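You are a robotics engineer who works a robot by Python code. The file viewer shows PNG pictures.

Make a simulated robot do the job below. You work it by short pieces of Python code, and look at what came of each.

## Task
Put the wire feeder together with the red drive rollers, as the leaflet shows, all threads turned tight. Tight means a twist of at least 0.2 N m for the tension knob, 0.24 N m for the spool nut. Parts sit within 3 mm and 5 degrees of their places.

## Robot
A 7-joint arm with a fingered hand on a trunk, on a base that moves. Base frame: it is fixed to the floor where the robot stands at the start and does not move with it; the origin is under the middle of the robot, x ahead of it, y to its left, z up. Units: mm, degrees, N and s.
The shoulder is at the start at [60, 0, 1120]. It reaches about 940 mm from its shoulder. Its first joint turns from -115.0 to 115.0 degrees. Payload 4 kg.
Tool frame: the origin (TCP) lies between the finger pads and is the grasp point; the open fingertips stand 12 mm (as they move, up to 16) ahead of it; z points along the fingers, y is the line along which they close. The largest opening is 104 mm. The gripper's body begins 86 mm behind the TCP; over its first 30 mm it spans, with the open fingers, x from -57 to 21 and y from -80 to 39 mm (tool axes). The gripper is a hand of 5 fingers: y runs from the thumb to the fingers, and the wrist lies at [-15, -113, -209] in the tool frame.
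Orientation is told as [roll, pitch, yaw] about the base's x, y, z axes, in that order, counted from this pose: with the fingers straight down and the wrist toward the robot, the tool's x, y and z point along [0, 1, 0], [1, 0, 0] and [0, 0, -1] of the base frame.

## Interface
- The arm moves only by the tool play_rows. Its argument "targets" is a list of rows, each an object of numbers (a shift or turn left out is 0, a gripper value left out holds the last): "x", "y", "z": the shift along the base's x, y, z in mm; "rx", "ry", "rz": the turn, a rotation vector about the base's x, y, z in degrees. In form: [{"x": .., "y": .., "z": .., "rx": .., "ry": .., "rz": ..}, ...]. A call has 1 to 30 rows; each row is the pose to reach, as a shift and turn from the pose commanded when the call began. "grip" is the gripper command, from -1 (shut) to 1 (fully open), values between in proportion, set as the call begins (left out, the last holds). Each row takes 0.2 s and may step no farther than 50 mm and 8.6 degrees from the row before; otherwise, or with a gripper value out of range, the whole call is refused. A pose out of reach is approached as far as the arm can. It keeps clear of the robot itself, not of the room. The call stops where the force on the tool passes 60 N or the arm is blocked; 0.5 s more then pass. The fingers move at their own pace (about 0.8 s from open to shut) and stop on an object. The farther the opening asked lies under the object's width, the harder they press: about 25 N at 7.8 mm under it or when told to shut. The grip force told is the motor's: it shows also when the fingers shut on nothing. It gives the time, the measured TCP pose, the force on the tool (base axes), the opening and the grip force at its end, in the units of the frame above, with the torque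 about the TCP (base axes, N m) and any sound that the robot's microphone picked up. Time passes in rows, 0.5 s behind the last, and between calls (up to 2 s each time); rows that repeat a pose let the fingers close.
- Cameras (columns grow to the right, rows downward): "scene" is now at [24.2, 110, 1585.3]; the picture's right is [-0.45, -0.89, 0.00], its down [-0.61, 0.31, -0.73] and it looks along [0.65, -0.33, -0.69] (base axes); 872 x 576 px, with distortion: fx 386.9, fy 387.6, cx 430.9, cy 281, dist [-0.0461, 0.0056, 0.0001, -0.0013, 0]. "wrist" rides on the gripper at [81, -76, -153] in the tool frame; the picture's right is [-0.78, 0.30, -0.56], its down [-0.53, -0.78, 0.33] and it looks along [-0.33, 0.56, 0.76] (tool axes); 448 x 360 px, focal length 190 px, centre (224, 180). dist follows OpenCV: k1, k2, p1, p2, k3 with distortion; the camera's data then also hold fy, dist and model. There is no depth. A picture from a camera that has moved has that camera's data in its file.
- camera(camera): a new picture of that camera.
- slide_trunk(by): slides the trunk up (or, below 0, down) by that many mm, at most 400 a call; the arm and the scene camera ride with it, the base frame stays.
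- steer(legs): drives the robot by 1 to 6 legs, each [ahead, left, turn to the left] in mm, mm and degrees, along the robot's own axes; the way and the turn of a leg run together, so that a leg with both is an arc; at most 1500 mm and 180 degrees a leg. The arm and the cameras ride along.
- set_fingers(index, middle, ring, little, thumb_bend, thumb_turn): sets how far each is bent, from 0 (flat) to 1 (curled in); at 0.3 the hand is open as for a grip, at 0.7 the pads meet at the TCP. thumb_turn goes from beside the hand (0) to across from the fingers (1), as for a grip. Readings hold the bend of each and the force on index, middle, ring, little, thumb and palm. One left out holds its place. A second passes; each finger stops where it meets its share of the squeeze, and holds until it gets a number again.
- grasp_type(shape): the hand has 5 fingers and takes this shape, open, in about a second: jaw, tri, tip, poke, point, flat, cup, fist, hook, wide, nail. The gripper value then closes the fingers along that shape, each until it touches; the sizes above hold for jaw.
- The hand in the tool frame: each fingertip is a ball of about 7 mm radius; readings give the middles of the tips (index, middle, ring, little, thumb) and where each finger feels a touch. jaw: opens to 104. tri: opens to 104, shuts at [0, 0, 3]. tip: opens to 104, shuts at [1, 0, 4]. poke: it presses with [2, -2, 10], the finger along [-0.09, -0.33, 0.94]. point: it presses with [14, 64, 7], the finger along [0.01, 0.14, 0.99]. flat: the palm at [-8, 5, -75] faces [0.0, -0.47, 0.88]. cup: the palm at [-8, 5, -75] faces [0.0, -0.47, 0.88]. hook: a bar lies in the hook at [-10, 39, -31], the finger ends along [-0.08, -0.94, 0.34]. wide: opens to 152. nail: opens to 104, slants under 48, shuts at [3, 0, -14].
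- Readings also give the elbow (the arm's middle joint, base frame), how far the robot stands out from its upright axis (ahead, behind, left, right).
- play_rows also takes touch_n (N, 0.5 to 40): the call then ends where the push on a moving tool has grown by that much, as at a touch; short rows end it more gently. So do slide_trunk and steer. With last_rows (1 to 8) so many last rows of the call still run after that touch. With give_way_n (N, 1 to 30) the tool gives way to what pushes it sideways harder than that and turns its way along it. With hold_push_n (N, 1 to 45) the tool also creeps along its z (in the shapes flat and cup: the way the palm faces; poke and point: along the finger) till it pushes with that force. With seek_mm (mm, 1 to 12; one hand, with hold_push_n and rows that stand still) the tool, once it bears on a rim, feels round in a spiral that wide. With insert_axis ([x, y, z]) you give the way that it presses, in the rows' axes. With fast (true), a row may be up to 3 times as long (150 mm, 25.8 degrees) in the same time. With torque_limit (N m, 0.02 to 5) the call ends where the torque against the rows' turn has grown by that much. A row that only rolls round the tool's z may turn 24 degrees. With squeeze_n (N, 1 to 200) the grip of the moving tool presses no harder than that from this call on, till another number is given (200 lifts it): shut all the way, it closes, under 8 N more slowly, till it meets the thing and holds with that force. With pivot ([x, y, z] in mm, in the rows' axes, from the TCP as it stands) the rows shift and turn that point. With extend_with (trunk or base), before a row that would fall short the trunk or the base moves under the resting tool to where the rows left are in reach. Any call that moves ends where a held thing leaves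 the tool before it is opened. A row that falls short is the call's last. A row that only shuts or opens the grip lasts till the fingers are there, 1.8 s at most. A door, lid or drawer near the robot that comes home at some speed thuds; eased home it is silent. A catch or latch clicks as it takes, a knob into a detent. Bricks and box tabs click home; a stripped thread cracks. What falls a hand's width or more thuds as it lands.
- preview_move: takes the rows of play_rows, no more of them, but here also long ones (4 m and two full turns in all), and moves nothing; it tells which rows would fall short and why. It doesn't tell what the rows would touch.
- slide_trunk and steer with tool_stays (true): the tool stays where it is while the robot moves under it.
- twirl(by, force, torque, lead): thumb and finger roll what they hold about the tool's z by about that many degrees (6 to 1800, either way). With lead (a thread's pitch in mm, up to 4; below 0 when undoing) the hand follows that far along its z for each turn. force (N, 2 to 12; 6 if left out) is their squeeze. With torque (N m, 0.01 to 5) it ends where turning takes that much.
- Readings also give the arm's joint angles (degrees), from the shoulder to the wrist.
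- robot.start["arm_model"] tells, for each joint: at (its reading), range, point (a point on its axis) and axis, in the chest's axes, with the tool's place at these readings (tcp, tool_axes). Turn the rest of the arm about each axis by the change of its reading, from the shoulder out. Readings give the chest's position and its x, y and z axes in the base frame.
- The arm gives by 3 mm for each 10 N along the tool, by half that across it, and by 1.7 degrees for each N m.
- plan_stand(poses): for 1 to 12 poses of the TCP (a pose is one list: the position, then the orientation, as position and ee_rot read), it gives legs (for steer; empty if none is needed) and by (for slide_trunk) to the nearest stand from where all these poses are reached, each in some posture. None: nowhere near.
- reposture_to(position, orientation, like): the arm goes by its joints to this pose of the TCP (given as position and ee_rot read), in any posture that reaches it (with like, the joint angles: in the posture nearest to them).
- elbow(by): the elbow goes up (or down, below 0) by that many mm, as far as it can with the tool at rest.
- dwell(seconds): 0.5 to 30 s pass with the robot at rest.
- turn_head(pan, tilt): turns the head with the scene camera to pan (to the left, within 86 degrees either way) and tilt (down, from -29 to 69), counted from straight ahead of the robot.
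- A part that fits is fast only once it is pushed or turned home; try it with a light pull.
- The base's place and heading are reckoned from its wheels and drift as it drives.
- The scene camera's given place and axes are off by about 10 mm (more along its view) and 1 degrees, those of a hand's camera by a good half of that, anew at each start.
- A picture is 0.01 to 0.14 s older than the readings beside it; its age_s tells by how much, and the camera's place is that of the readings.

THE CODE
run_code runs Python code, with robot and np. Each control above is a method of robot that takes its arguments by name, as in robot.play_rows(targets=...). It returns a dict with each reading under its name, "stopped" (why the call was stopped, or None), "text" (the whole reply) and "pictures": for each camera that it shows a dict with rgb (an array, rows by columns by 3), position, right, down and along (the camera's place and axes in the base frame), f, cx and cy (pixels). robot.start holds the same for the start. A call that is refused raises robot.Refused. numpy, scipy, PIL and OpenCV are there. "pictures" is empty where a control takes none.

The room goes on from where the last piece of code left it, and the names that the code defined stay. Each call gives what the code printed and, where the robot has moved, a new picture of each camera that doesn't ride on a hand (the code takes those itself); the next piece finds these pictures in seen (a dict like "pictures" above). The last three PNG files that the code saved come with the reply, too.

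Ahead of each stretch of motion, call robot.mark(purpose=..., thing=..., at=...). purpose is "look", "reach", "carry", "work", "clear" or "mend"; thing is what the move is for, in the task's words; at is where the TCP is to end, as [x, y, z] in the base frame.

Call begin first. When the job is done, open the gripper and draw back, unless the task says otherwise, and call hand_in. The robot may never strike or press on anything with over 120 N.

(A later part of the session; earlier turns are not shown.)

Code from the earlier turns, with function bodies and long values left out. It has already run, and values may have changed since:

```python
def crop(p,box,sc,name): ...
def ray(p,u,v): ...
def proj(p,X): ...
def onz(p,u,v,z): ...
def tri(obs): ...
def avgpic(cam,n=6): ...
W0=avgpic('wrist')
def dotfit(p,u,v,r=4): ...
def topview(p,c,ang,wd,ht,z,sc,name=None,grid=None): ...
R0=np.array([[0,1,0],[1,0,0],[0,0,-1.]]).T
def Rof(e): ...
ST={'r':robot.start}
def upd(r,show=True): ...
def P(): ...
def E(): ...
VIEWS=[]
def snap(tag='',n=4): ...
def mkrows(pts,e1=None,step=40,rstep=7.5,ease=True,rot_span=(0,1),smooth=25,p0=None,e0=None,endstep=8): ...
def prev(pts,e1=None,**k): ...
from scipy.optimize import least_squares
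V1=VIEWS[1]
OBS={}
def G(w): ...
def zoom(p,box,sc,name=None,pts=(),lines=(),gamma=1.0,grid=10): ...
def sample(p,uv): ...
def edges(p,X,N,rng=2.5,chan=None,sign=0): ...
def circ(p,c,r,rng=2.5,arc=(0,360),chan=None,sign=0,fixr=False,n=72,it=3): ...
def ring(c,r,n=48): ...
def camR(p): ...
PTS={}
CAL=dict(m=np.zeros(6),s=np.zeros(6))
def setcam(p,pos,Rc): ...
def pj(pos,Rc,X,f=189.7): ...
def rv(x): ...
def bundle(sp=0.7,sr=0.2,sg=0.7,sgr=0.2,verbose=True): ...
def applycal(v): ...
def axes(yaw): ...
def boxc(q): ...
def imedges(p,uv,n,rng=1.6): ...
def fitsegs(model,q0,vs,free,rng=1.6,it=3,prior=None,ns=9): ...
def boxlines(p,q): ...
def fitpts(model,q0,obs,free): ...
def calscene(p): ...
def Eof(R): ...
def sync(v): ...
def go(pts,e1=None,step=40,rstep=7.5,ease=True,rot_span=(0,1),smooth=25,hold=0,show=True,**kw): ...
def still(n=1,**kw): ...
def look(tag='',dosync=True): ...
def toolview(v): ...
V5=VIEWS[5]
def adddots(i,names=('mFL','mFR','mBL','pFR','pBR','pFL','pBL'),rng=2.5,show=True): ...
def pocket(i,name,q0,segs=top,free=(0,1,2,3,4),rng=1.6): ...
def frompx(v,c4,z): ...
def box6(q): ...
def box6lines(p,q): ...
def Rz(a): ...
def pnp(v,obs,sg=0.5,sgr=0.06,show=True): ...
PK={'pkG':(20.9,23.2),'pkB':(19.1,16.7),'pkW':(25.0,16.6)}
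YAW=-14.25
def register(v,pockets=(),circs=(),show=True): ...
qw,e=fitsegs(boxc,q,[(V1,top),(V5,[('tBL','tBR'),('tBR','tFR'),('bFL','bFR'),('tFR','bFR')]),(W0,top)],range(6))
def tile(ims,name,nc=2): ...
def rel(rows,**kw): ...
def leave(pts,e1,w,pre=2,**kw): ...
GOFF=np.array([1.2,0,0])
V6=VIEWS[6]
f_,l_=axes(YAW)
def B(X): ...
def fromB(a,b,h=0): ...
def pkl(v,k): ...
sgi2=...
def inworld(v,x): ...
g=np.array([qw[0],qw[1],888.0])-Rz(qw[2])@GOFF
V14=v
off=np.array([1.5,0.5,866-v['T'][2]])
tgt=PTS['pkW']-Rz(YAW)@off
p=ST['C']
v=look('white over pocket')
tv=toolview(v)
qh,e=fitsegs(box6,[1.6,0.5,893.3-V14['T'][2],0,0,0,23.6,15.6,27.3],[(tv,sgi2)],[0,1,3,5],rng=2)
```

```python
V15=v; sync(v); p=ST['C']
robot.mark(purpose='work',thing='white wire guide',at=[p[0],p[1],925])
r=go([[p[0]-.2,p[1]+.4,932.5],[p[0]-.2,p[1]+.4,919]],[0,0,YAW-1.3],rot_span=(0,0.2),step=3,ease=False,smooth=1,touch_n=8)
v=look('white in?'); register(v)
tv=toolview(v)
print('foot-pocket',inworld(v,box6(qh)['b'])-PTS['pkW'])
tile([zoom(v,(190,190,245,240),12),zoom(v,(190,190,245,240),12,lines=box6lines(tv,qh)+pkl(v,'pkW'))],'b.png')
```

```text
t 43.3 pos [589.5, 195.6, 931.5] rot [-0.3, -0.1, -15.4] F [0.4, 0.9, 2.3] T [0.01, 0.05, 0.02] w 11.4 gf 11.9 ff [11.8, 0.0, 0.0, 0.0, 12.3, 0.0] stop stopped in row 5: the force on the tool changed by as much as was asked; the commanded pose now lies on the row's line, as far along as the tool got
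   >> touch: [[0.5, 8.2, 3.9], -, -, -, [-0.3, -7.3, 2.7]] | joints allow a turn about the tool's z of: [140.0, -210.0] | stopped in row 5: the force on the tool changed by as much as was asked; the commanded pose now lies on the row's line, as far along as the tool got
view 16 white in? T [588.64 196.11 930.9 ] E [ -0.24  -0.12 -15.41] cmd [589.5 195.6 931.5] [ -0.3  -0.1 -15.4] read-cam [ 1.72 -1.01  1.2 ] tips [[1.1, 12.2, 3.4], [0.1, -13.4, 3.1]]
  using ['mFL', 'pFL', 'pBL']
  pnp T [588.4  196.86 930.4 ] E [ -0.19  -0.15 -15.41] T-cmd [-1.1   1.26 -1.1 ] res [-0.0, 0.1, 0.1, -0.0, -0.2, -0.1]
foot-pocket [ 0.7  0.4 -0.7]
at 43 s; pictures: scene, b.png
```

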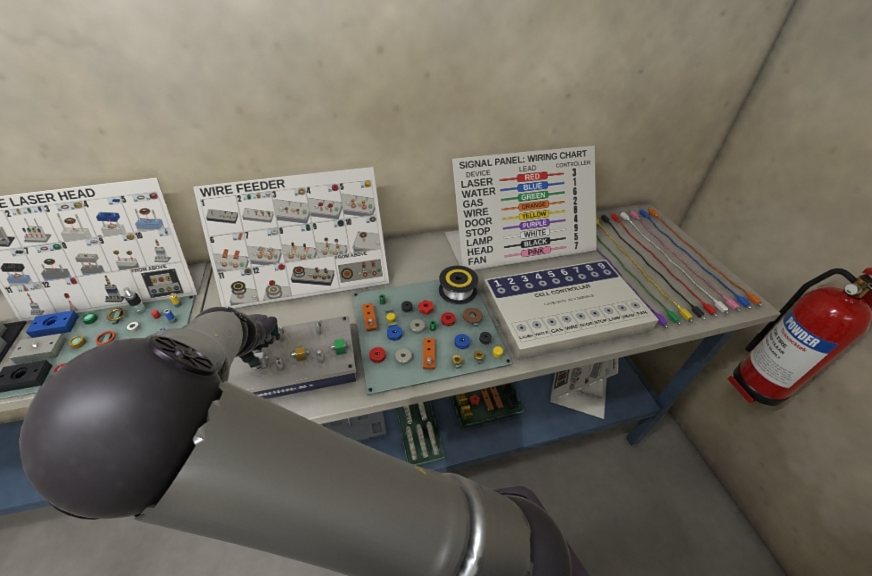

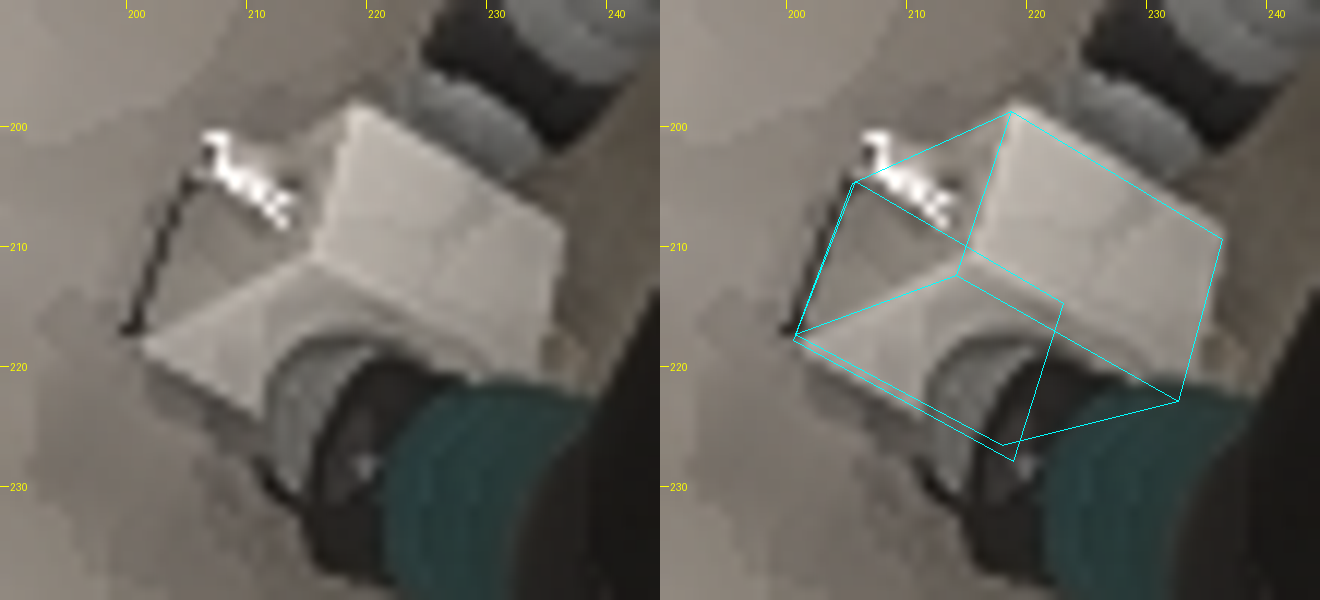

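```python
sgw=[('tBL','tBR'),('tBR','tFR',0.1,0.8),('tFL','tBL',0.1,0.9),('bFL','bBL',0.1,0.8),('bFL','bFR',0.05,0.45),('tFL','tFR',0.1,0.6),('tFL','bFL')]
q2,e=fitsegs(box6,qh,[(tv,sgw)],[0,1,2,3,4,5],rng=1.5,prior=lambda q:[(q[2]-5)/1]); print(q2,e,box6(q2)['b'])
M=box6(q2)
for k in ['bFL','bFR','bBL','bBR']: print(k,B(inworld(v,M[k])))
qq,e=fitsegs(boxc,[*PTS['pkW'][:2],YAW,*PK['pkW'],PTS['pkW'][2],900],[(V15,[('tFL','tBL'),('tFL','tFR',0.05,0.5)])],[0,1]); print(B([qq[0],qq[1],908.3]))
tile([zoom(v,(190,190,245,240),12,lines=box6lines(tv,q2))],'b.png',1)
```

```text
[ 1.3  1.6  7.8 -0.4  6.4  0.2 23.6 15.6 27.3] 0.10150253594786807 [ -1.8   1.4 -19.4]
bFL [-10.3  96.2   3.4]
bFR [-10.6  72.6   3.7]
bBL [ 5.2 95.9  1.7]
bBR [ 4.9 72.3  2. ]
[ 0.9 81.3 -0. ]
at 43 s; pictures: b.png
```

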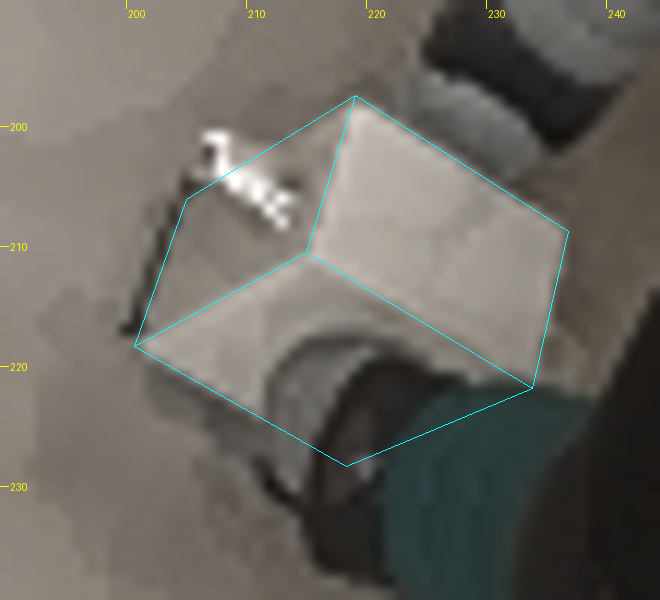

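```python
sync(v); p=ST['C']; d=1.5*f_+0.2*l_
r=go([p+d*0.5+[0,0,1.2],p+d+[0,0,0.8],p+d+[0,0,-11]],[0,0,YAW-1.3],step=2.2,ease=False,smooth=0.5,touch_n=8)
v=look('white in?'); register(v)
tv=toolview(v)
print('foot-pocket',inworld(v,box6(qh)['b'])-PTS['pkW'])
tile([zoom(v,(190,190,245,240),12),zoom(v,(190,190,245,240),12,lines=box6lines(tv,qh)+pkl(v,'pkW'))],'b.png')
```

```text
t 45.6 pos [589.9, 197.1, 924.5] rot [-0.3, -0.1, -15.5] F [-1.6, 0.1, 2.6] T [0.01, -0.02, -0.02] w 11.5 gf 11.7 ff [11.7, 0.0, 0.0, 0.1, 12.5, 0.1] stop stopped in row 7: the force on the tool changed by as much as was asked; the commanded pose now lies on the row's line, as far along as the tool got
   >> touch: [[1.5, 7.3, 4.6], -, -, -, [-1.0, -8.4, 2.8]] | joints allow a turn about the tool's z of: [140.0, -220.0] | stopped in row 7: the force on the tool changed by as much as was asked; the commanded pose now lies on the row's line, as far along as the tool got
view 17 white in? T [589.34 196.92 923.65] E [ -0.32  -0.12 -15.49] cmd [589.9 197.1 924.5] [ -0.3  -0.1 -15.5] read-cam [1.12 0.36 1.69] tips [[1.6, 10.7, 4.0], [-0.6, -14.2, 2.8]]
  using ['mBL', 'pBL']
  pnp T [589.43 197.41 923.45] E [ -0.27  -0.15 -15.5 ] T-cmd [-0.47  0.31 -1.05] res [-0.4, 0.5, 0.0, -0.4]
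foot-pocket [ 1.7  0.9 -7.6]
at 46 s; pictures: scene, b.png
```

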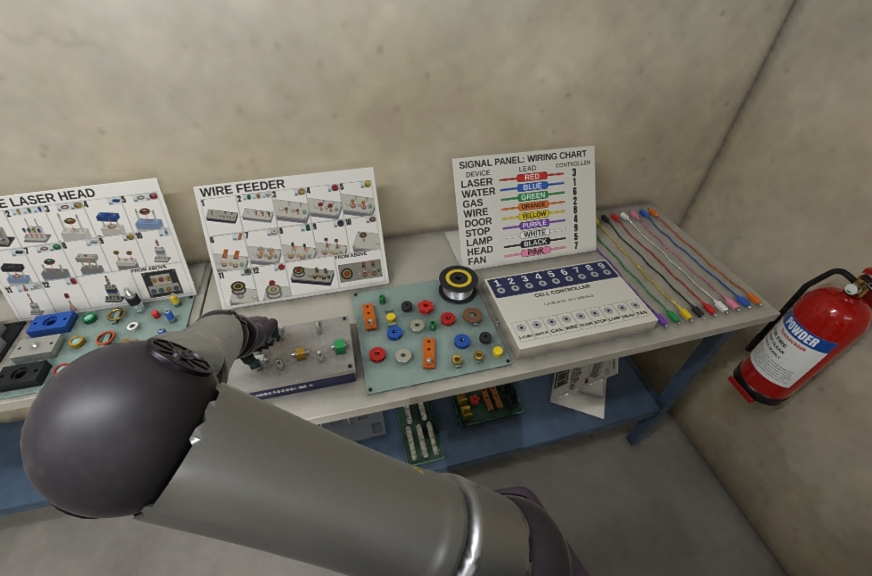

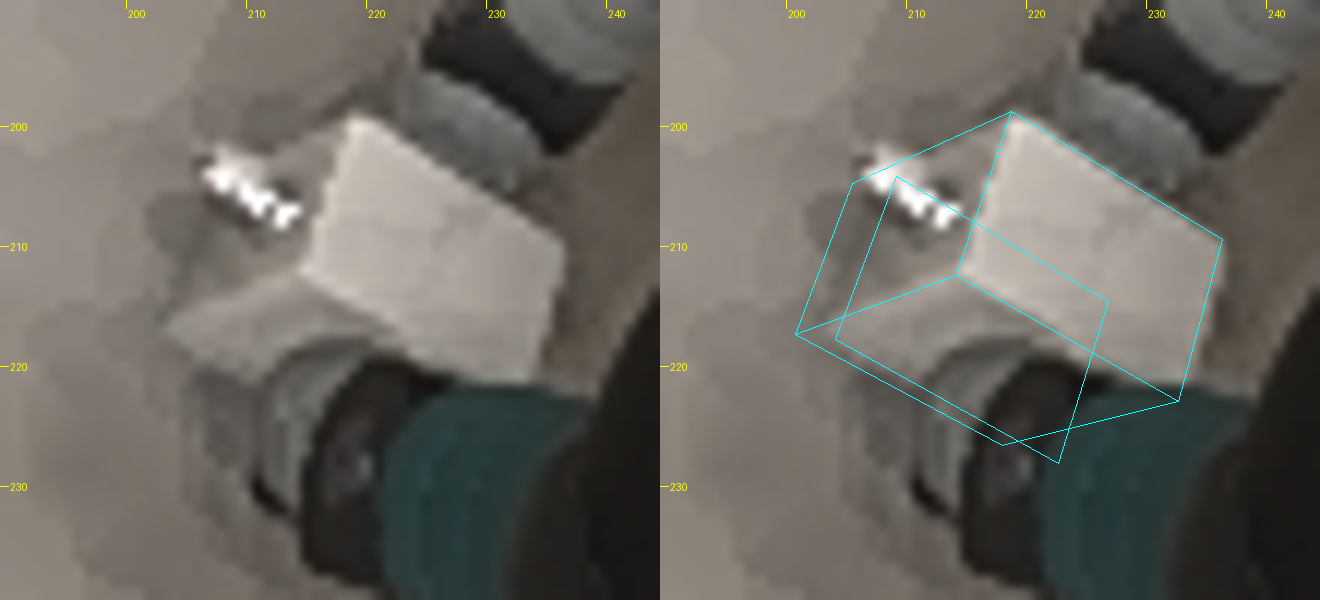

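```python
for i in (11,12,13):
    print(i,[k for (j,k) in OBS if j==i])
bundle(sp=1.2,sr=0.15,sg=0.5,sgr=0.06)
for k in ['pkG','pkW','pFR','pBR','pFL','pBL']: print(k,PTS[k],B(PTS[k]))
print(PTS['pkB'])
S3=calscene(avgpic('scene'))
tile([zoom(V5,(285,305,345,355),11),zoom(V1,(145,285,205,335),11),zoom(W0,(92,178,140,218),13.7),zoom(S3,(448,346,490,381),15.7)],'a.png')
```

```text
11 ['mFL', 'pFR', 'pkW']
12 ['mFL', 'pFR', 'pkW']
13 ['mFL', 'pFR', 'pkW']
mount [ 3.36 -5.6  -8.39  0.17 -0.32  0.12] +- [0.92 1.04 1.65 0.07 0.07 0.06] scene [  0.08   0.59 -12.57  -0.76  -0.04  -1.14] cost 77.59437521582424
0 start vs reading [-0.73 -1.49 -0.69 -0.05  0.03 -0.01] vs given cam [ 0.17 -0.    0.52] [-0.01 -0.05  0.01]
1 way1 vs reading [-0.19  0.35 -0.16  0.    0.03 -0.09] vs given cam [-0.36 -0.71  0.12] [-0.05  0.01 -0.01]
2 hover green vs reading [ 0.31 -0.12 -1.06 -0.01 -0.08  0.07] vs given cam [-0.44  0.29  0.07] [ 0.02  0.03 -0.02]
3 at green open vs reading [-1.7   0.73 -0.09 -0.01 -0.22  0.14] vs given cam [ 0.58 -0.22 -0.08] [-0.01  0.01 -0.02]
4 green held vs reading [-1.69  0.71 -0.24 -0.01 -0.19  0.16] vs given cam [ 0.52 -0.17 -0.21] [-0.01  0.02 -0.01]
5 green over pocket vs reading [-0.22 -0.37  0.27 -0.02 -0.12  0.08] vs given cam [1.07 0.54 0.21] [ 0.03 -0.04  0.05]
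6 green 3 above vs reading [ 0.81  0.76 -1.08  0.06 -0.02  0.15] vs given cam [0.05 0.28 0.09] [ 0.01 -0.01 -0.06]
7 green in? vs reading [-0.78 -0.14 -0.62  0.01 -0.16  0.05] vs given cam [ 0.26 -0.38 -0.28] [-0.02  0.02  0.01]
8 green pressed vs reading [-1.22  1.08 -0.41 -0.05  0.1  -0.01] vs given cam [-0.85 -0.89  0.04] [-0.04  0.02 -0.04]
9 hover brass vs reading [-0.22  0.35 -1.51 -0.12 -0.16  0.07] vs given cam [-0.42  0.99  0.44] [0.07 0.04 0.01]
10 brass held vs reading [-0.96  0.85  0.3  -0.12 -0.15  0.1 ] vs given cam [ 0.19 -0.13 -0.21] [ 0.01  0.02 -0.03]
11 brass over pocket vs reading [-0.75  0.43 -0.42  0.02 -0.13 -0.04] vs given cam [-0.32  0.53 -0.2 ] [0.03 0.04 0.01]
12 brass 3 above vs reading [ 0.12  0.72 -1.59  0.06 -0.1   0.12] vs given cam [-0.81 -0.78  0.42] [-0.06  0.05 -0.06]
13 brass in? vs reading [-0.83  0.15 -1.71  0.09 -0.24  0.04] vs given cam [ 0.56 -0.3   0.82] [-0.04  0.01 -0.02]
14 at white vs reading [-0.61 -0.37 -1.49  0.11 -0.08 -0.06] vs given cam [0.67 0.19 0.31] [-0.02 -0.02  0.02]
15 white over pocket vs reading [-1.53  0.47 -1.    0.02 -0.11  0.06] vs given cam [-0.05 -0.36  0.74] [-0.06  0.02 -0.01]
16 white in? vs reading [-0.92  1.03 -1.73  0.09 -0.08  0.03] vs given cam [ 0.63 -0.13 -0.5 ] [-0.01 -0.01  0.05]
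17 white in? vs reading [-0.46  0.1  -1.45  0.01 -0.04  0.02] vs given cam [0.55 0.35 0.28] [ 0.06 -0.02  0.01]
big res [((1, 'tip0'), array([ 0.41, -0.78])), ((2, 'tip4'), array([-0.19,  1.42])), ((1, 'tip4'), array([-0.64, -0.93]))]
pkG [549.3  38.9 908.7] [ -0.1 -81.3   0. ]
pkW [590.  198.3 908.7] [ 0.1 83.2 -0. ]
pFR [501.1  36.  910.1] [-46.1 -95.9   1.4]
pBR [629.4   3.8 910.1] [ 86.2 -95.6   1.4]
pFL [583.2 362.1 910.1] [-46.8 240.3   1.4]
pBL [711.2 329.9 910.1] [ 85.2 240.6   1.4]
[569.4 117.6 908.7]
at 46 s; pictures: a.png
```

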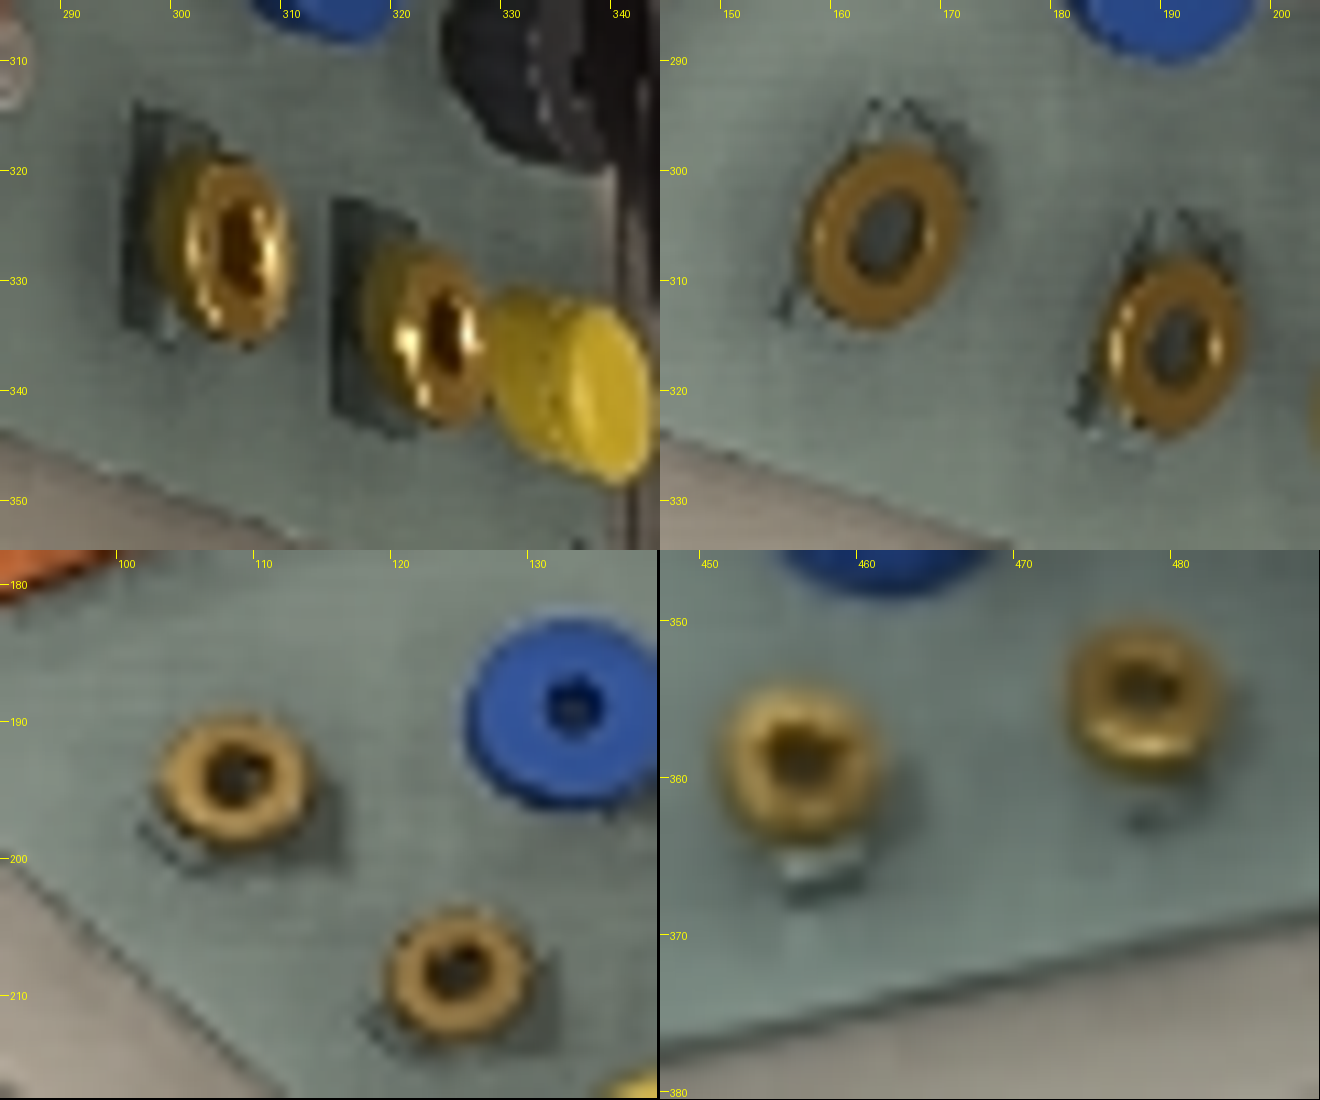

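```python
def cylpts(p,q,n=60):
    """q=(x,y,r,ztop,zbot): list of (kind, angle) visible outline samples"""
    d=np.array(q[:2])-p['position'][:2]; a0=np.arctan2(d[1],d[0])
    return a0
def fitcyl(q0,vs,free,rng=1.5,it=3,hole=None,inner=False,show=False,prior=None):
    """q=(x,y,r,ztop,zbot[,rhole]); vs: list of view or (view, mask fn of world angle deg rel. to the viewing direction)"""
    q=np.array(q0,float); free=list(free)
    def pt(q,kind,a):
        r=q[5] if kind=='h' else q[2]; z=q[4] if kind=='b' else q[3]
        return np.stack([q[0]+r*np.cos(a),q[1]+r*np.sin(a),z+0*a],1)
    for k in range(it):
        data=[]
        for w in vs:
            p,arcs=(w if isinstance(w,tuple) else (w,None))
            a0=cylpts(p,q)
            if arcs is None: arcs=[('t',-80,80),('b',105,255)]+([('t',105,255)] if inner else [])+([('h',0,360)] if len(q)>5 else [])
            for kind,s,e in arcs:
                a=a0+np.radians(np.linspace(s,e,max(4,int((e-s)/8)),endpoint=(e-s<360)))
                uv=proj(p,pt(q,kind,a)); d=proj(p,pt(q,kind,a+0.01))-uv; n=np.stack([-d[:,1],d[:,0]],1); n/=np.linalg.norm(n,axis=1)[:,None]
                ee,m=imedges(p,uv,n,rng if k==0 else min(rng,1.2))
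                ok=(m>2)&(uv[:,0]>2)&(uv[:,1]>2)&(uv[:,0]<p['rgb'].shape[1]-3)&(uv[:,1]<p['rgb'].shape[0]-3)
                data.append((p,kind,a,n,ee,ok))
        def res(x):
            qq=q.copy(); qq[free]=x
            o=[(((proj(p,pt(qq,kind,a))-ee)*n).sum(1))[ok] for p,kind,a,n,ee,ok in data]
            if prior: o.append(np.atleast_1d(prior(qq)))
            return np.concatenate(o)
        s=least_squares(res,q[free],loss='cauchy',f_scale=0.25); q[free]=s.x
    return q,round(float(np.median(np.abs(s.fun))),2)
def cyllines(p,q):
    o=[proj(p,ring([q[0],q[1],q[3]],q[2]))]
    a=cylpts(p,q)+np.radians(np.linspace(90,270,25)); o.append(proj(p,np.stack([q[0]+q[2]*np.cos(a),q[1]+q[2]*np.sin(a),q[4]+0*a],1)))
    if len(q)>5: o.append(proj(p,ring([q[0],q[1],q[3]],q[5])))
    return o
def showcyl(p,q,sz=440,mar=1.7,**k):
    uv=np.vstack(cyllines(p,q)); c=(uv.max(0)+uv.min(0))/2; h=int(max(8,(uv.max(0)-uv.min(0)).max()/2*mar))
    return zoom(p,(c[0]-h,c[1]-h,int(c[0]-h)+2*h,int(c[1]-h)+2*h),sz/(2*h),lines=cyllines(p,q),**k)
CY={}
ims=[]
for k,o in {'sp1':[(V5,306.4,327.3),(V1,165.3,305.8),(W0,108.5,194)],'sp2':[(V5,324.6,335.3),(V1,191.3,316),(W0,125,208.3)]}.items():
    X,e=tri(o); print(k,X,e)
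    q,e=fitcyl([X[0],X[1],10,X[2],X[2]-7,5.2],[V5,V1,W0],range(6)); print(k,q,e); CY[k]=q
    ims+=[showcyl(p,q) for p in (V5,V1,W0)]
tile(ims,'a.png',3)
```

```text
sp1 [ 432.3 -177.7  881.1] [0.4, 0.5, 0.1]
sp1 [ 432.4 -177.9   10.8  881.1  874.2    5.5] 0.22
sp2 [ 419.9 -226.2  880.1] [0.6, 0.3, 0.5]
sp2 [ 419.8 -226.3   10.7  880.7  874.2    5.1] 0.23
at 46 s; pictures: a.png
```

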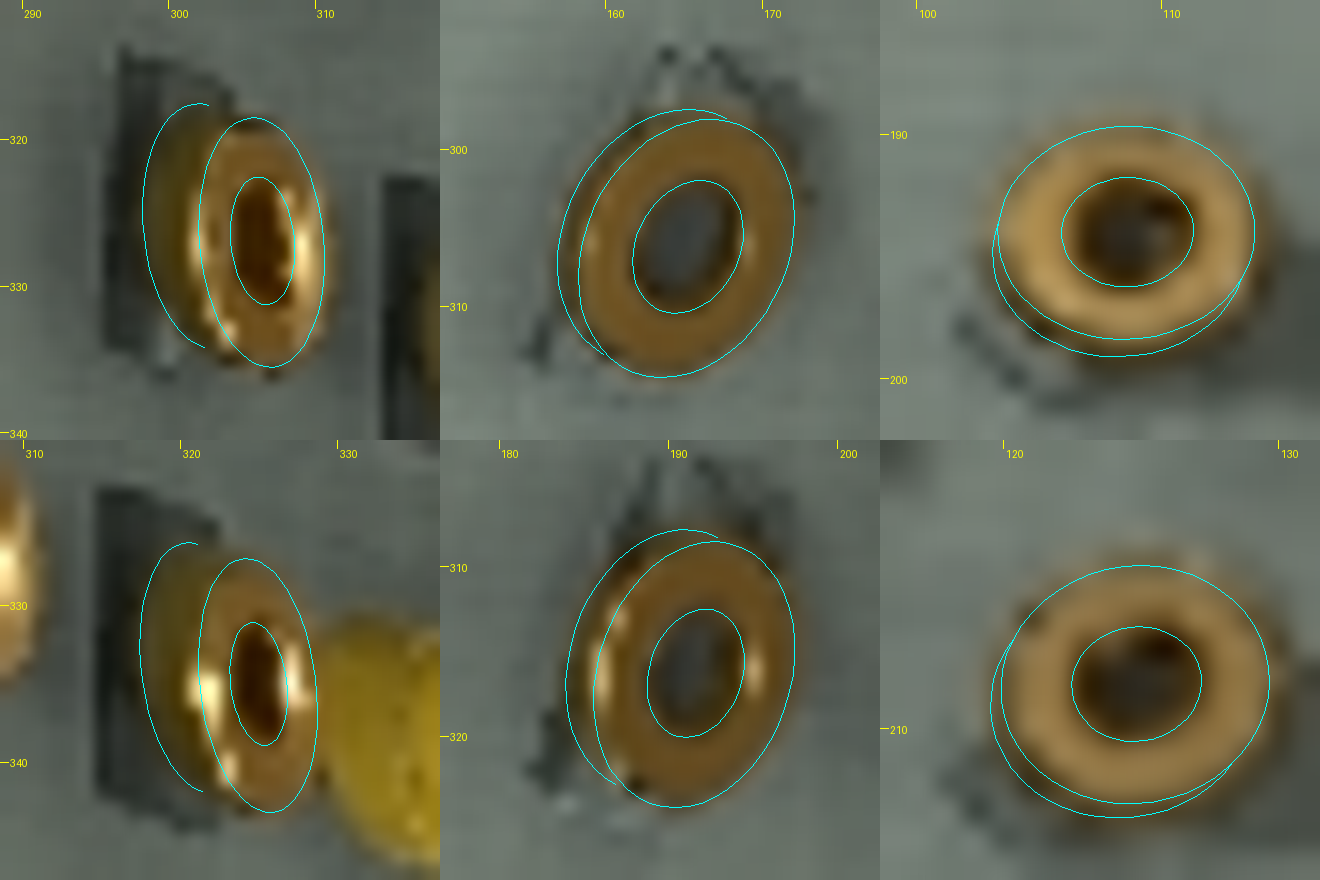

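```python
V11=VIEWS[11];V12=VIEWS[12];V13=VIEWS[13];V7=VIEWS[7]
ZP=PTS['pkB'][2]
def mk(a,b,r,h): X=fromB(a,b); return np.array([X[0],X[1],r,ZP+h,ZP])
shL=mk(-18,40.3,5,30); shR=mk(-18,-40.3,5,30)
tile([showcyl(p,shL,sz=330,mar=1.3) for p in (V5,V6,V11,V14)]+[showcyl(p,shR,sz=330,mar=1.3) for p in (V5,V6,V14,V15)],'a.png',4)
```

```text
at 46 s; pictures: a.png
```

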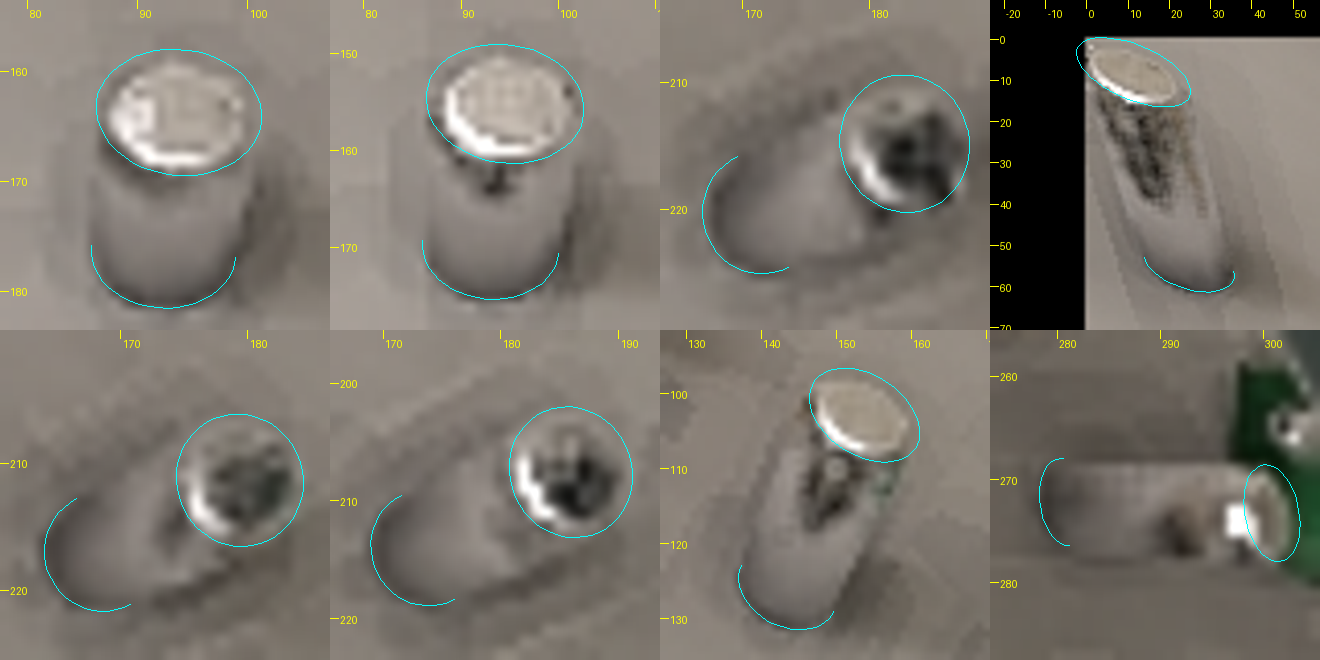

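```python
bar=[('b',95,265)]
shL,e=fitcyl(shL,[(p,bar) for p in (V5,V6,V7,V11,V12,V14)],[0,1,2]); print(shL,e,B([*shL[:2],ZP]))
shR,e=fitcyl(shR,[(p,bar) for p in (V5,V6,V7,V14,V15)],[0,1,2]); print(shR,e,B([*shR[:2],ZP]))
sync(VIEWS[17]); p=ST['C']
YS=-74
def gpose(q,z,yaw): return np.array([q[0],q[1],z])-Rz(yaw)@GOFF
g=gpose(CY['sp1'],881,YS)
robot.mark(purpose='reach',thing='brass spacer',at=list(g))
r=leave([[p[0],p[1],985],g+[10,30,100],g+[0,0,28]],[0,0,YS],36,rot_span=(0.12,0.9))
print(r['joint angles'])
v=look('hover sp1'); register(v,circs=[('grey1',17.6),('a2h1',3.5),('a2h2',3.5),('cap2',10.8),('k2h',3.3)])
zoom(v,(0,0,448,360),3,'a.png',grid=0)
showcyl(v,CY['sp1'],sz=800,mar=3).save('b.png')
```

```text
[561.5 161.    4.9 938.7 908.7] 0.1 [-18.4  40.    0. ]
[541.8  83.2   5.  938.7 908.7] 0.11 [-18.3 -40.2   0. ]
t 50.7 pos [433.6, -177.5, 910.1] rot [0.2, 0.4, -74.1] F [0.1, -0.2, 0.1] T [-0.02, 0.02, -0.01] w 35.8 gf 0.1 ff [0.1, 0.0, 0.1, 0.1, 0.0, 0.0] stop None
   >> joints allow a turn about the tool's z of: [170.0, -70.0]
[-34.3, 44.6, -56.8, 122.9, 14.2, 12.0, 53.1]
view 18 hover sp1 T [ 433.69 -177.97  909.62] E [  0.26   0.3  -74.08] cmd [ 432.07 -176.74  909.  ] [  0.   0. -74.] read-cam [-0.18  0.94  0.95] tips [[-0.4, 25.4, 3.5], [-0.6, -26.8, 3.1]]
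  using ['grey1', 'a2h1', 'a2h2', 'k2h']
  pnp T [ 433.94 -178.22  909.4 ] E [  0.3    0.24 -74.09] T-cmd [ 1.87 -1.48  0.4 ] res [-0.1, 0.1, 0.1, -0.4, 0.1, 0.1, -0.1, 0.2]
at 51 s; pictures: scene, a.png, b.png
```

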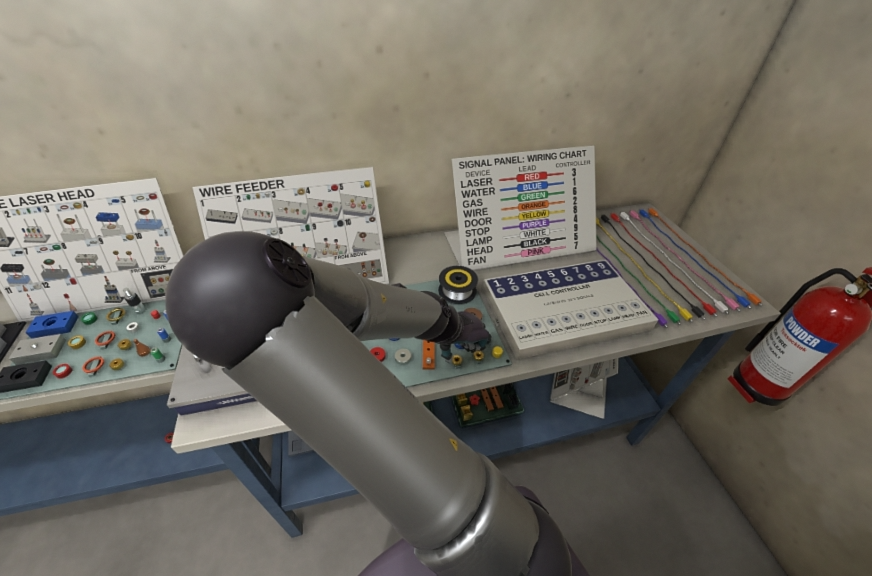

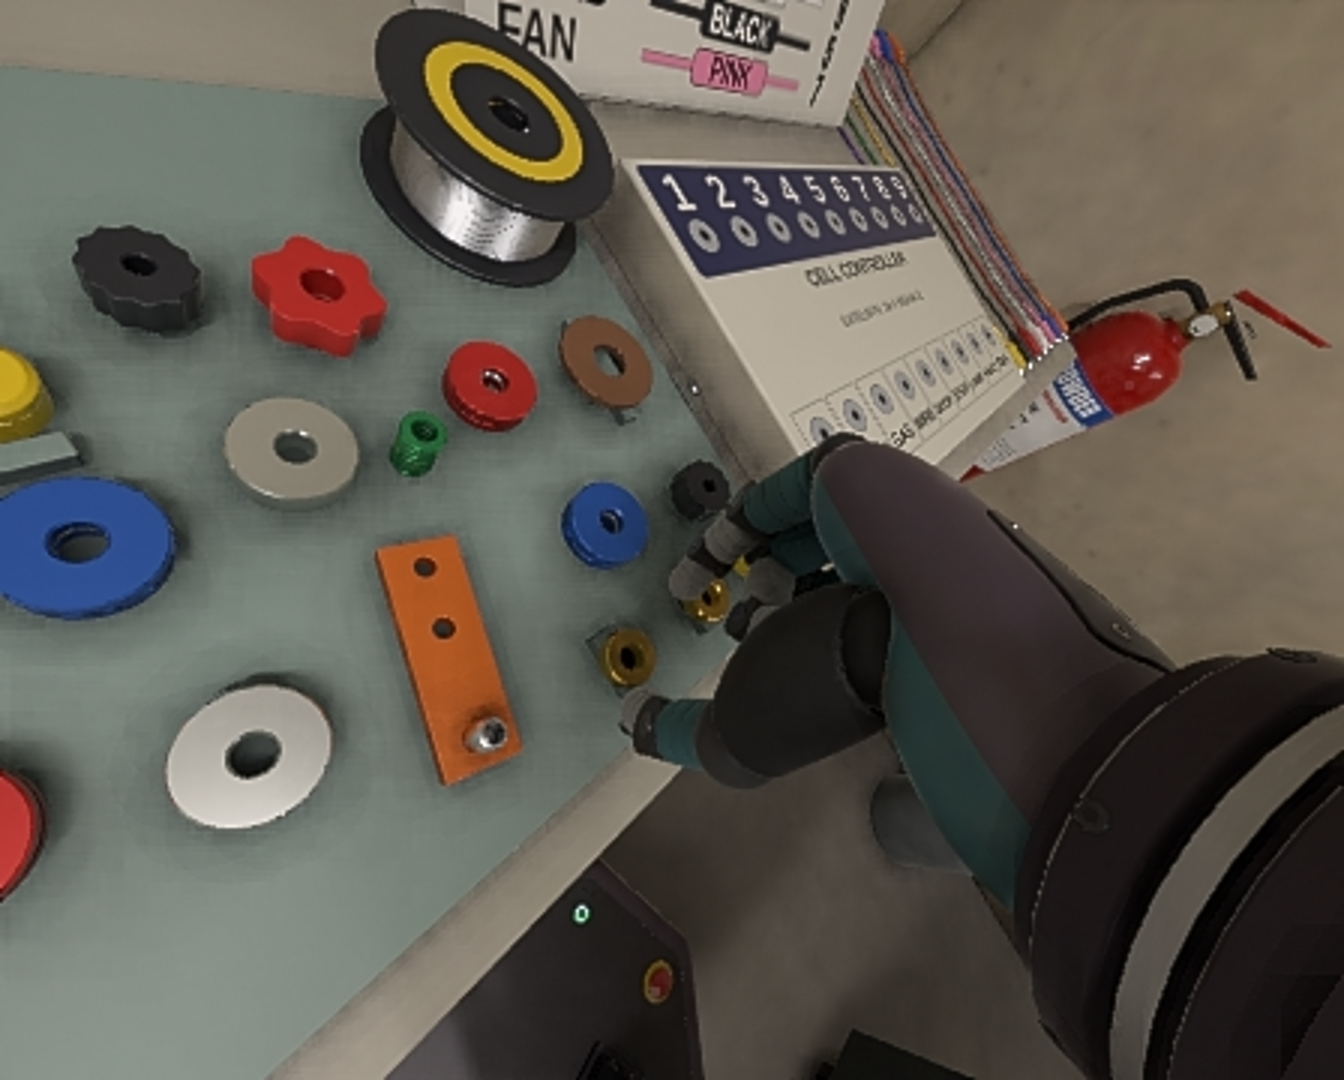

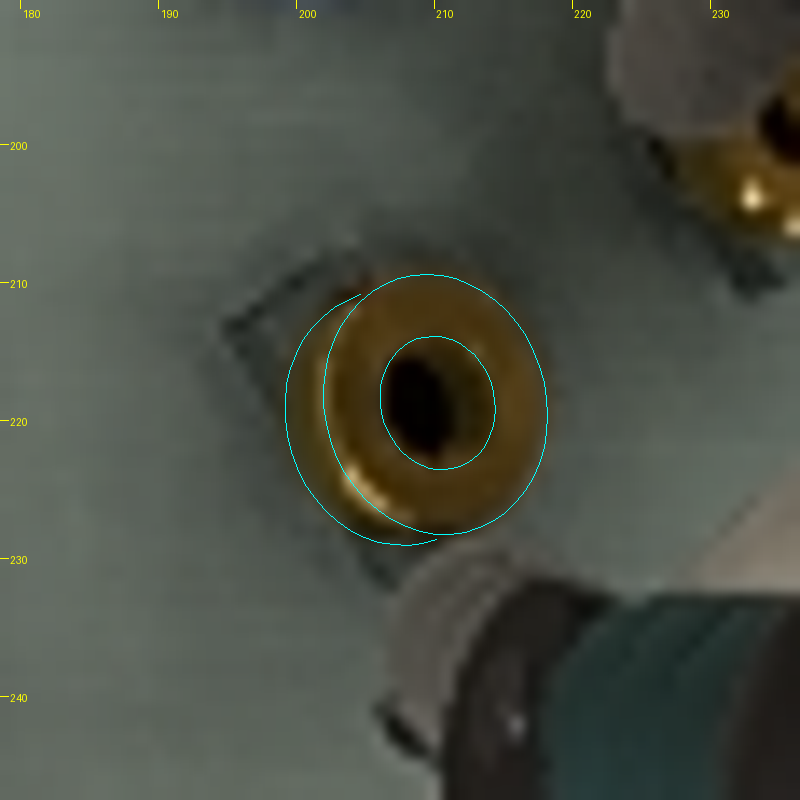

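```python
V18=v
def addc(i,k,rr,X=None,tol=0.7,nmin=48,**kw):
    vv=VIEWS[i]; f=circ(vv,PTS[k] if X is None else X,rr,**kw)
    if f and f['n']>=nmin and abs(f['r']-rr)<tol:
        OBS[(i,k)]=f['uv']; print(i,k,'d',f['c']-(PTS[k] if k in PTS else X),round(f['r'],1),f['n'])
    else: print(i,k,'rejected',f and (round(f['r'],1),f['n']))
for k,rr in [('spoolY',31.3),('k1h',3.3),('grey2',17.5),('blue1',17.2),('red2',17.3)]: addc(18,k,rr)
for i in (9,10):
    for k,rr in [('grey2',17.5),('red2',17.3)]: addc(i,k,rr)
addc(14,'a1h1',3.5);addc(14,'a1h2',3.5);addc(14,'spoolY',31.3)
bundle(sp=1.2,sr=0.15,sg=0.5,sgr=0.06,verbose=False); print(CAL['m'],PTS['pkB'],PTS['mFL'])
for k in ('sp1','sp2'):
    q,e=fitcyl(CY[k],[V5,V1,W0]+([V18] if k=='sp1' else []),range(6)); print(k,q,e); CY[k]=q
q,e=fitcyl(CY['sp1'],[V18],[0,1]); print(q,e,V18['T'])
# rib corner
print(onz(V18,194.8,213.2,865)-[*q[:2],0],onz(V18,206.5,232.3,865)-[*q[:2],0])
```

```text
18 spoolY rejected (np.float64(33.1), 66)
18 k1h d [-0.5 -0.3  0. ] 3.4 64
18 grey2 d [ 0.2 -0.4  0. ] 17.6 69
18 blue1 rejected (np.float64(17.8), 39)
18 red2 d [0. 0. 0.] 17.9 67
9 grey2 d [ 0.  -0.1  0. ] 17.7 72
9 red2 d [-0.5 -0.   0. ] 17.8 58
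10 grey2 d [ 0.1 -0.1  0. ] 17.7 72
10 red2 d [-0.1  0.   0. ] 17.9 53
14 a1h1 d [-0.2  0.5  0. ] 3.0 72
14 a1h2 d [-0.   0.4  0. ] 3.0 65
14 spoolY rejected (np.float64(33.3), 41)
[ 3.2 -5.8 -8.5  0.2 -0.3  0.1] [569.1 117.6 908.8] [457.8  13.4 866.1]
sp1 [ 432.2 -177.9   10.7  881.1  874.2    5.3] 0.21
sp2 [ 419.6 -226.4   10.7  880.7  874.2    5.1] 0.22
[ 432.2 -178.    10.7  881.1  874.2    5.3] 0.2 [ 433.9 -178.3  909.5]
[ 14.6   1.3 865. ] [-11.5   8.  865. ]
at 51 s; pictures: none, as the robot has not moved
```

```python
GOFF=np.array([0.8,0,0])
sync(V18)
g=gpose(q,881.0,YS)
r=go([g+[0,0,12],g],[0,0,YS],step=10)
v=look('at sp1'); 
tv=toolview(v); zt=881.1-v['T'][2]
qq,e=fitcyl([0.8,0,10.7,zt,zt-7,5.3],[tv],[0,1],rng=2.2); print(qq,e)
showcyl(tv,qq,sz=800,mar=3).save('b.png')
```

```text
t 52.3 pos [431.2, -176.0, 880.7] rot [-0.2, 0.0, -74.1] F [-0.8, -0.1, 0.7] T [-0.01, 0.0, -0.02] w 35.8 gf 0.1 ff [0.1, 0.0, 0.0, 0.0, 0.0, 0.0] stop None
   >> joints allow a turn about the tool's z of: [170.0, -360.0]
view 19 at sp1 T [ 431.77 -175.71  880.68] E [ -0.15  -0.03 -74.04] cmd [ 432.01 -177.22  881.  ] [  0.   0. -74.] read-cam [-1.14 -0.58  0.05] tips [[-0.4, 25.4, 3.5], [-0.6, -26.8, 3.1]]
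[ 1.8 -0.8 10.7  0.4 -6.6  5.3] 0.18
at 52 s; pictures: scene, b.png
```

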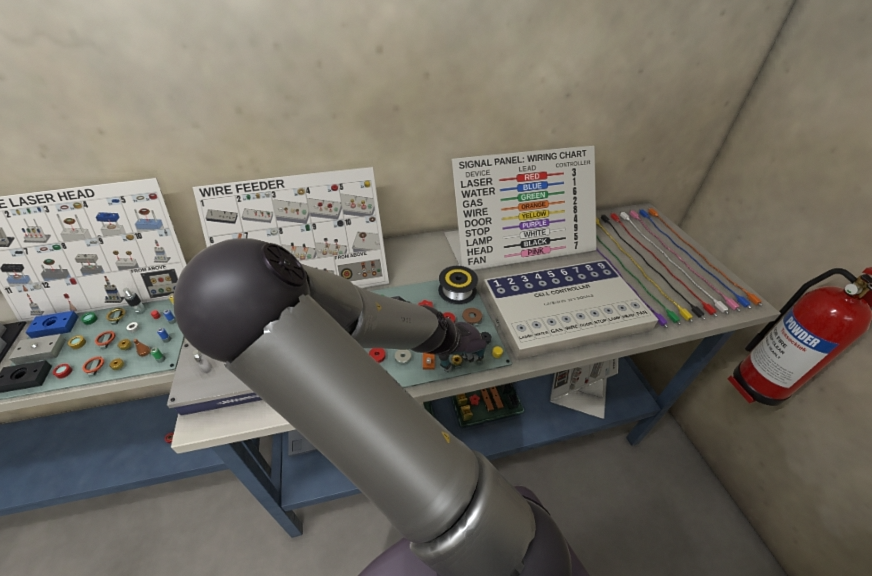

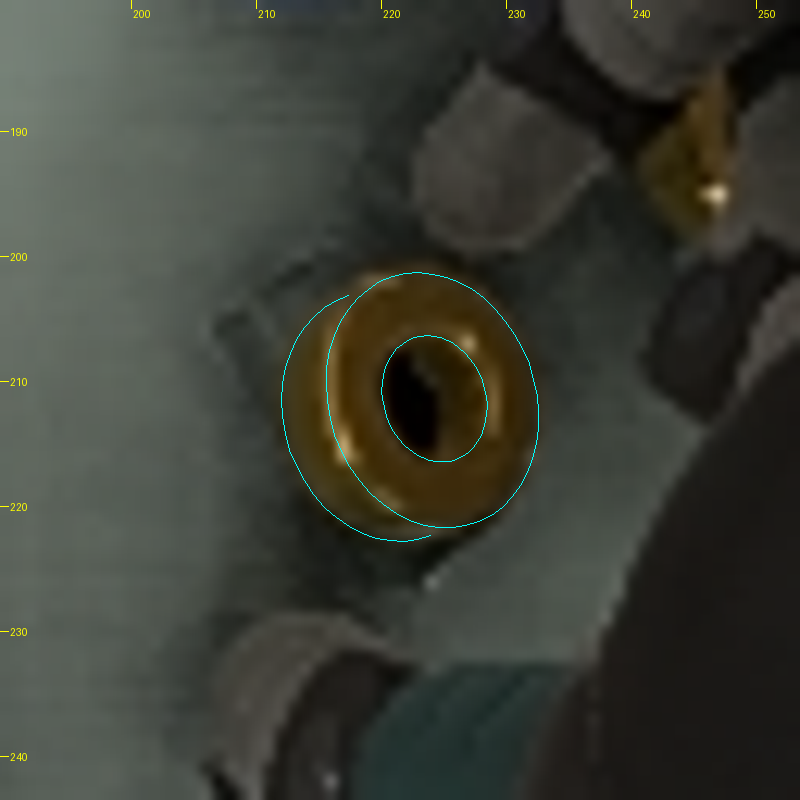

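```python
sync(v); ST['C']=0.5*(ST['C']+v['cmd'])
r=still(1,grip=-1,squeeze_n=10)
v=look('sp1 held'); tv=toolview(v)
HA=[('t',-100,25),('b',180,260),('h',0,360)]
def held(v,q0,arcs=None,free=(0,1),rng=2.0,**k):
    tv=toolview(v); q,e=fitcyl(q0,[(tv,arcs)],free,rng=rng,**k); print('  in hand',q,e); return q
qs=held(v,[0.8,-0.8,10.7,zt,zt-7,5.3],[('t',-100,90),('b',110,190),('h',0,360)])
im0=showcyl(tv,qs,sz=600,mar=2.5)
ZP=PTS['pkB'][2]
shL,e=fitcyl([*shL[:2],5,ZP+30,ZP],[(p,bar) for p in (V5,V6,V7,V11,V12,V14)],[0,1]); shR,e=fitcyl([*shR[:2],5,ZP+30,ZP],[(p,bar) for p in (V5,V6,V7,V14,V15)],[0,1]); print(shL,shR)
if r['width']>12:
    tgt=np.array([shL[0],shL[1],shL[3]])-Rz(YAW)@[qs[0],qs[1],qs[4]]
    robot.mark(purpose='carry',thing='brass spacer',at=list(tgt-[0,0,25]))
    p=ST['C']
    r=go([[p[0],p[1],965],tgt+[-30,-70,40],tgt+[0,0,28],tgt+[0,0,6]],[0,0,YAW],rot_span=(0.12,0.85))
    v=look('sp1 over shaft'); register(v)
    qs=held(v,qs,[('t',-100,90),('b',110,190),('h',0,360)])
    tv=toolview(v); print('ring-shaft',inworld(v,[qs[0],qs[1],qs[4]])-[shL[0],shL[1],shL[3]])
    zoom(v,(0,0,448,360),3,'a.png',grid=0)
    tile([im0,zoom(v,(190,190,245,240),12,lines=cyllines(tv,qs)+cyllines(v,shL))],'b.png')
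else: im0.save('b.png')
```

```text
t 53.9 pos [431.1, -175.9, 880.6] rot [-0.2, 0.0, -74.1] F [0.2, -0.2, -0.3] T [0.01, 0.0, 0.03] w 17.5 gf 10.3 ff [9.8, 0.1, 0.0, 0.0, 9.9, 0.0] stop None
   >> mean force: [0.07, 0.13, -0.01] | touch: [[-0.7, 11.1, 3.4], -, -, -, [0.7, -10.1, 2.6]] | joints allow a turn about the tool's z of: [170.0, -360.0]
view 20 sp1 held T [ 431.67 -175.61  880.58] E [ -0.15  -0.03 -74.04] cmd [ 431.89 -176.46  880.84] [ -0.15  -0.03 -74.04] read-cam [-1.14 -0.57  0.04] tips [[-0.2, 15.7, 4.3], [-0.2, -16.5, 2.8]]
  in hand [ 1.5 -0.7 10.7  0.4 -6.6  5.3] 0.3
[561.3 160.9   5.  938.8 908.8] [541.5  83.1   5.  938.8 908.8]
t 57.7 pos [559.1, 161.4, 951.6] rot [0.1, 0.0, -14.3] F [-0.2, 0.7, -0.2] T [-0.01, 0.0, -0.03] w 17.2 gf 10.1 ff [9.3, 0.0, 0.0, 0.1, 9.3, 0.1] stop None
   >> touch: [[-0.1, 10.9, 3.9], -, -, -, [1.3, -9.8, 2.4]] | joints allow a turn about the tool's z of: [160.0, -230.0]
view 21 sp1 over shaft T [558.51 161.24 951.32] E [  0.12  -0.01 -14.25] cmd [560.08 161.98 951.42] [  0.     0.   -14.25] read-cam [1.17 0.31 0.55] tips [[-0.2, 15.7, 4.3], [-0.2, -16.5, 2.8]]
  using ['mFL', 'pFR', 'pBL']
  pnp T [558.   161.5  950.86] E [  0.13  -0.   -14.17] T-cmd [-2.08 -0.49 -0.56] res [-0.0, -0.0, 0.1, -0.0, -0.2, 0.1]
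  in hand [ 0.7 -0.8 10.7  0.4 -6.6  5.3] 0.28
ring-shaft [-2.8 -0.4  5.4]
at 58 s; pictures: scene, a.png, b.png
```

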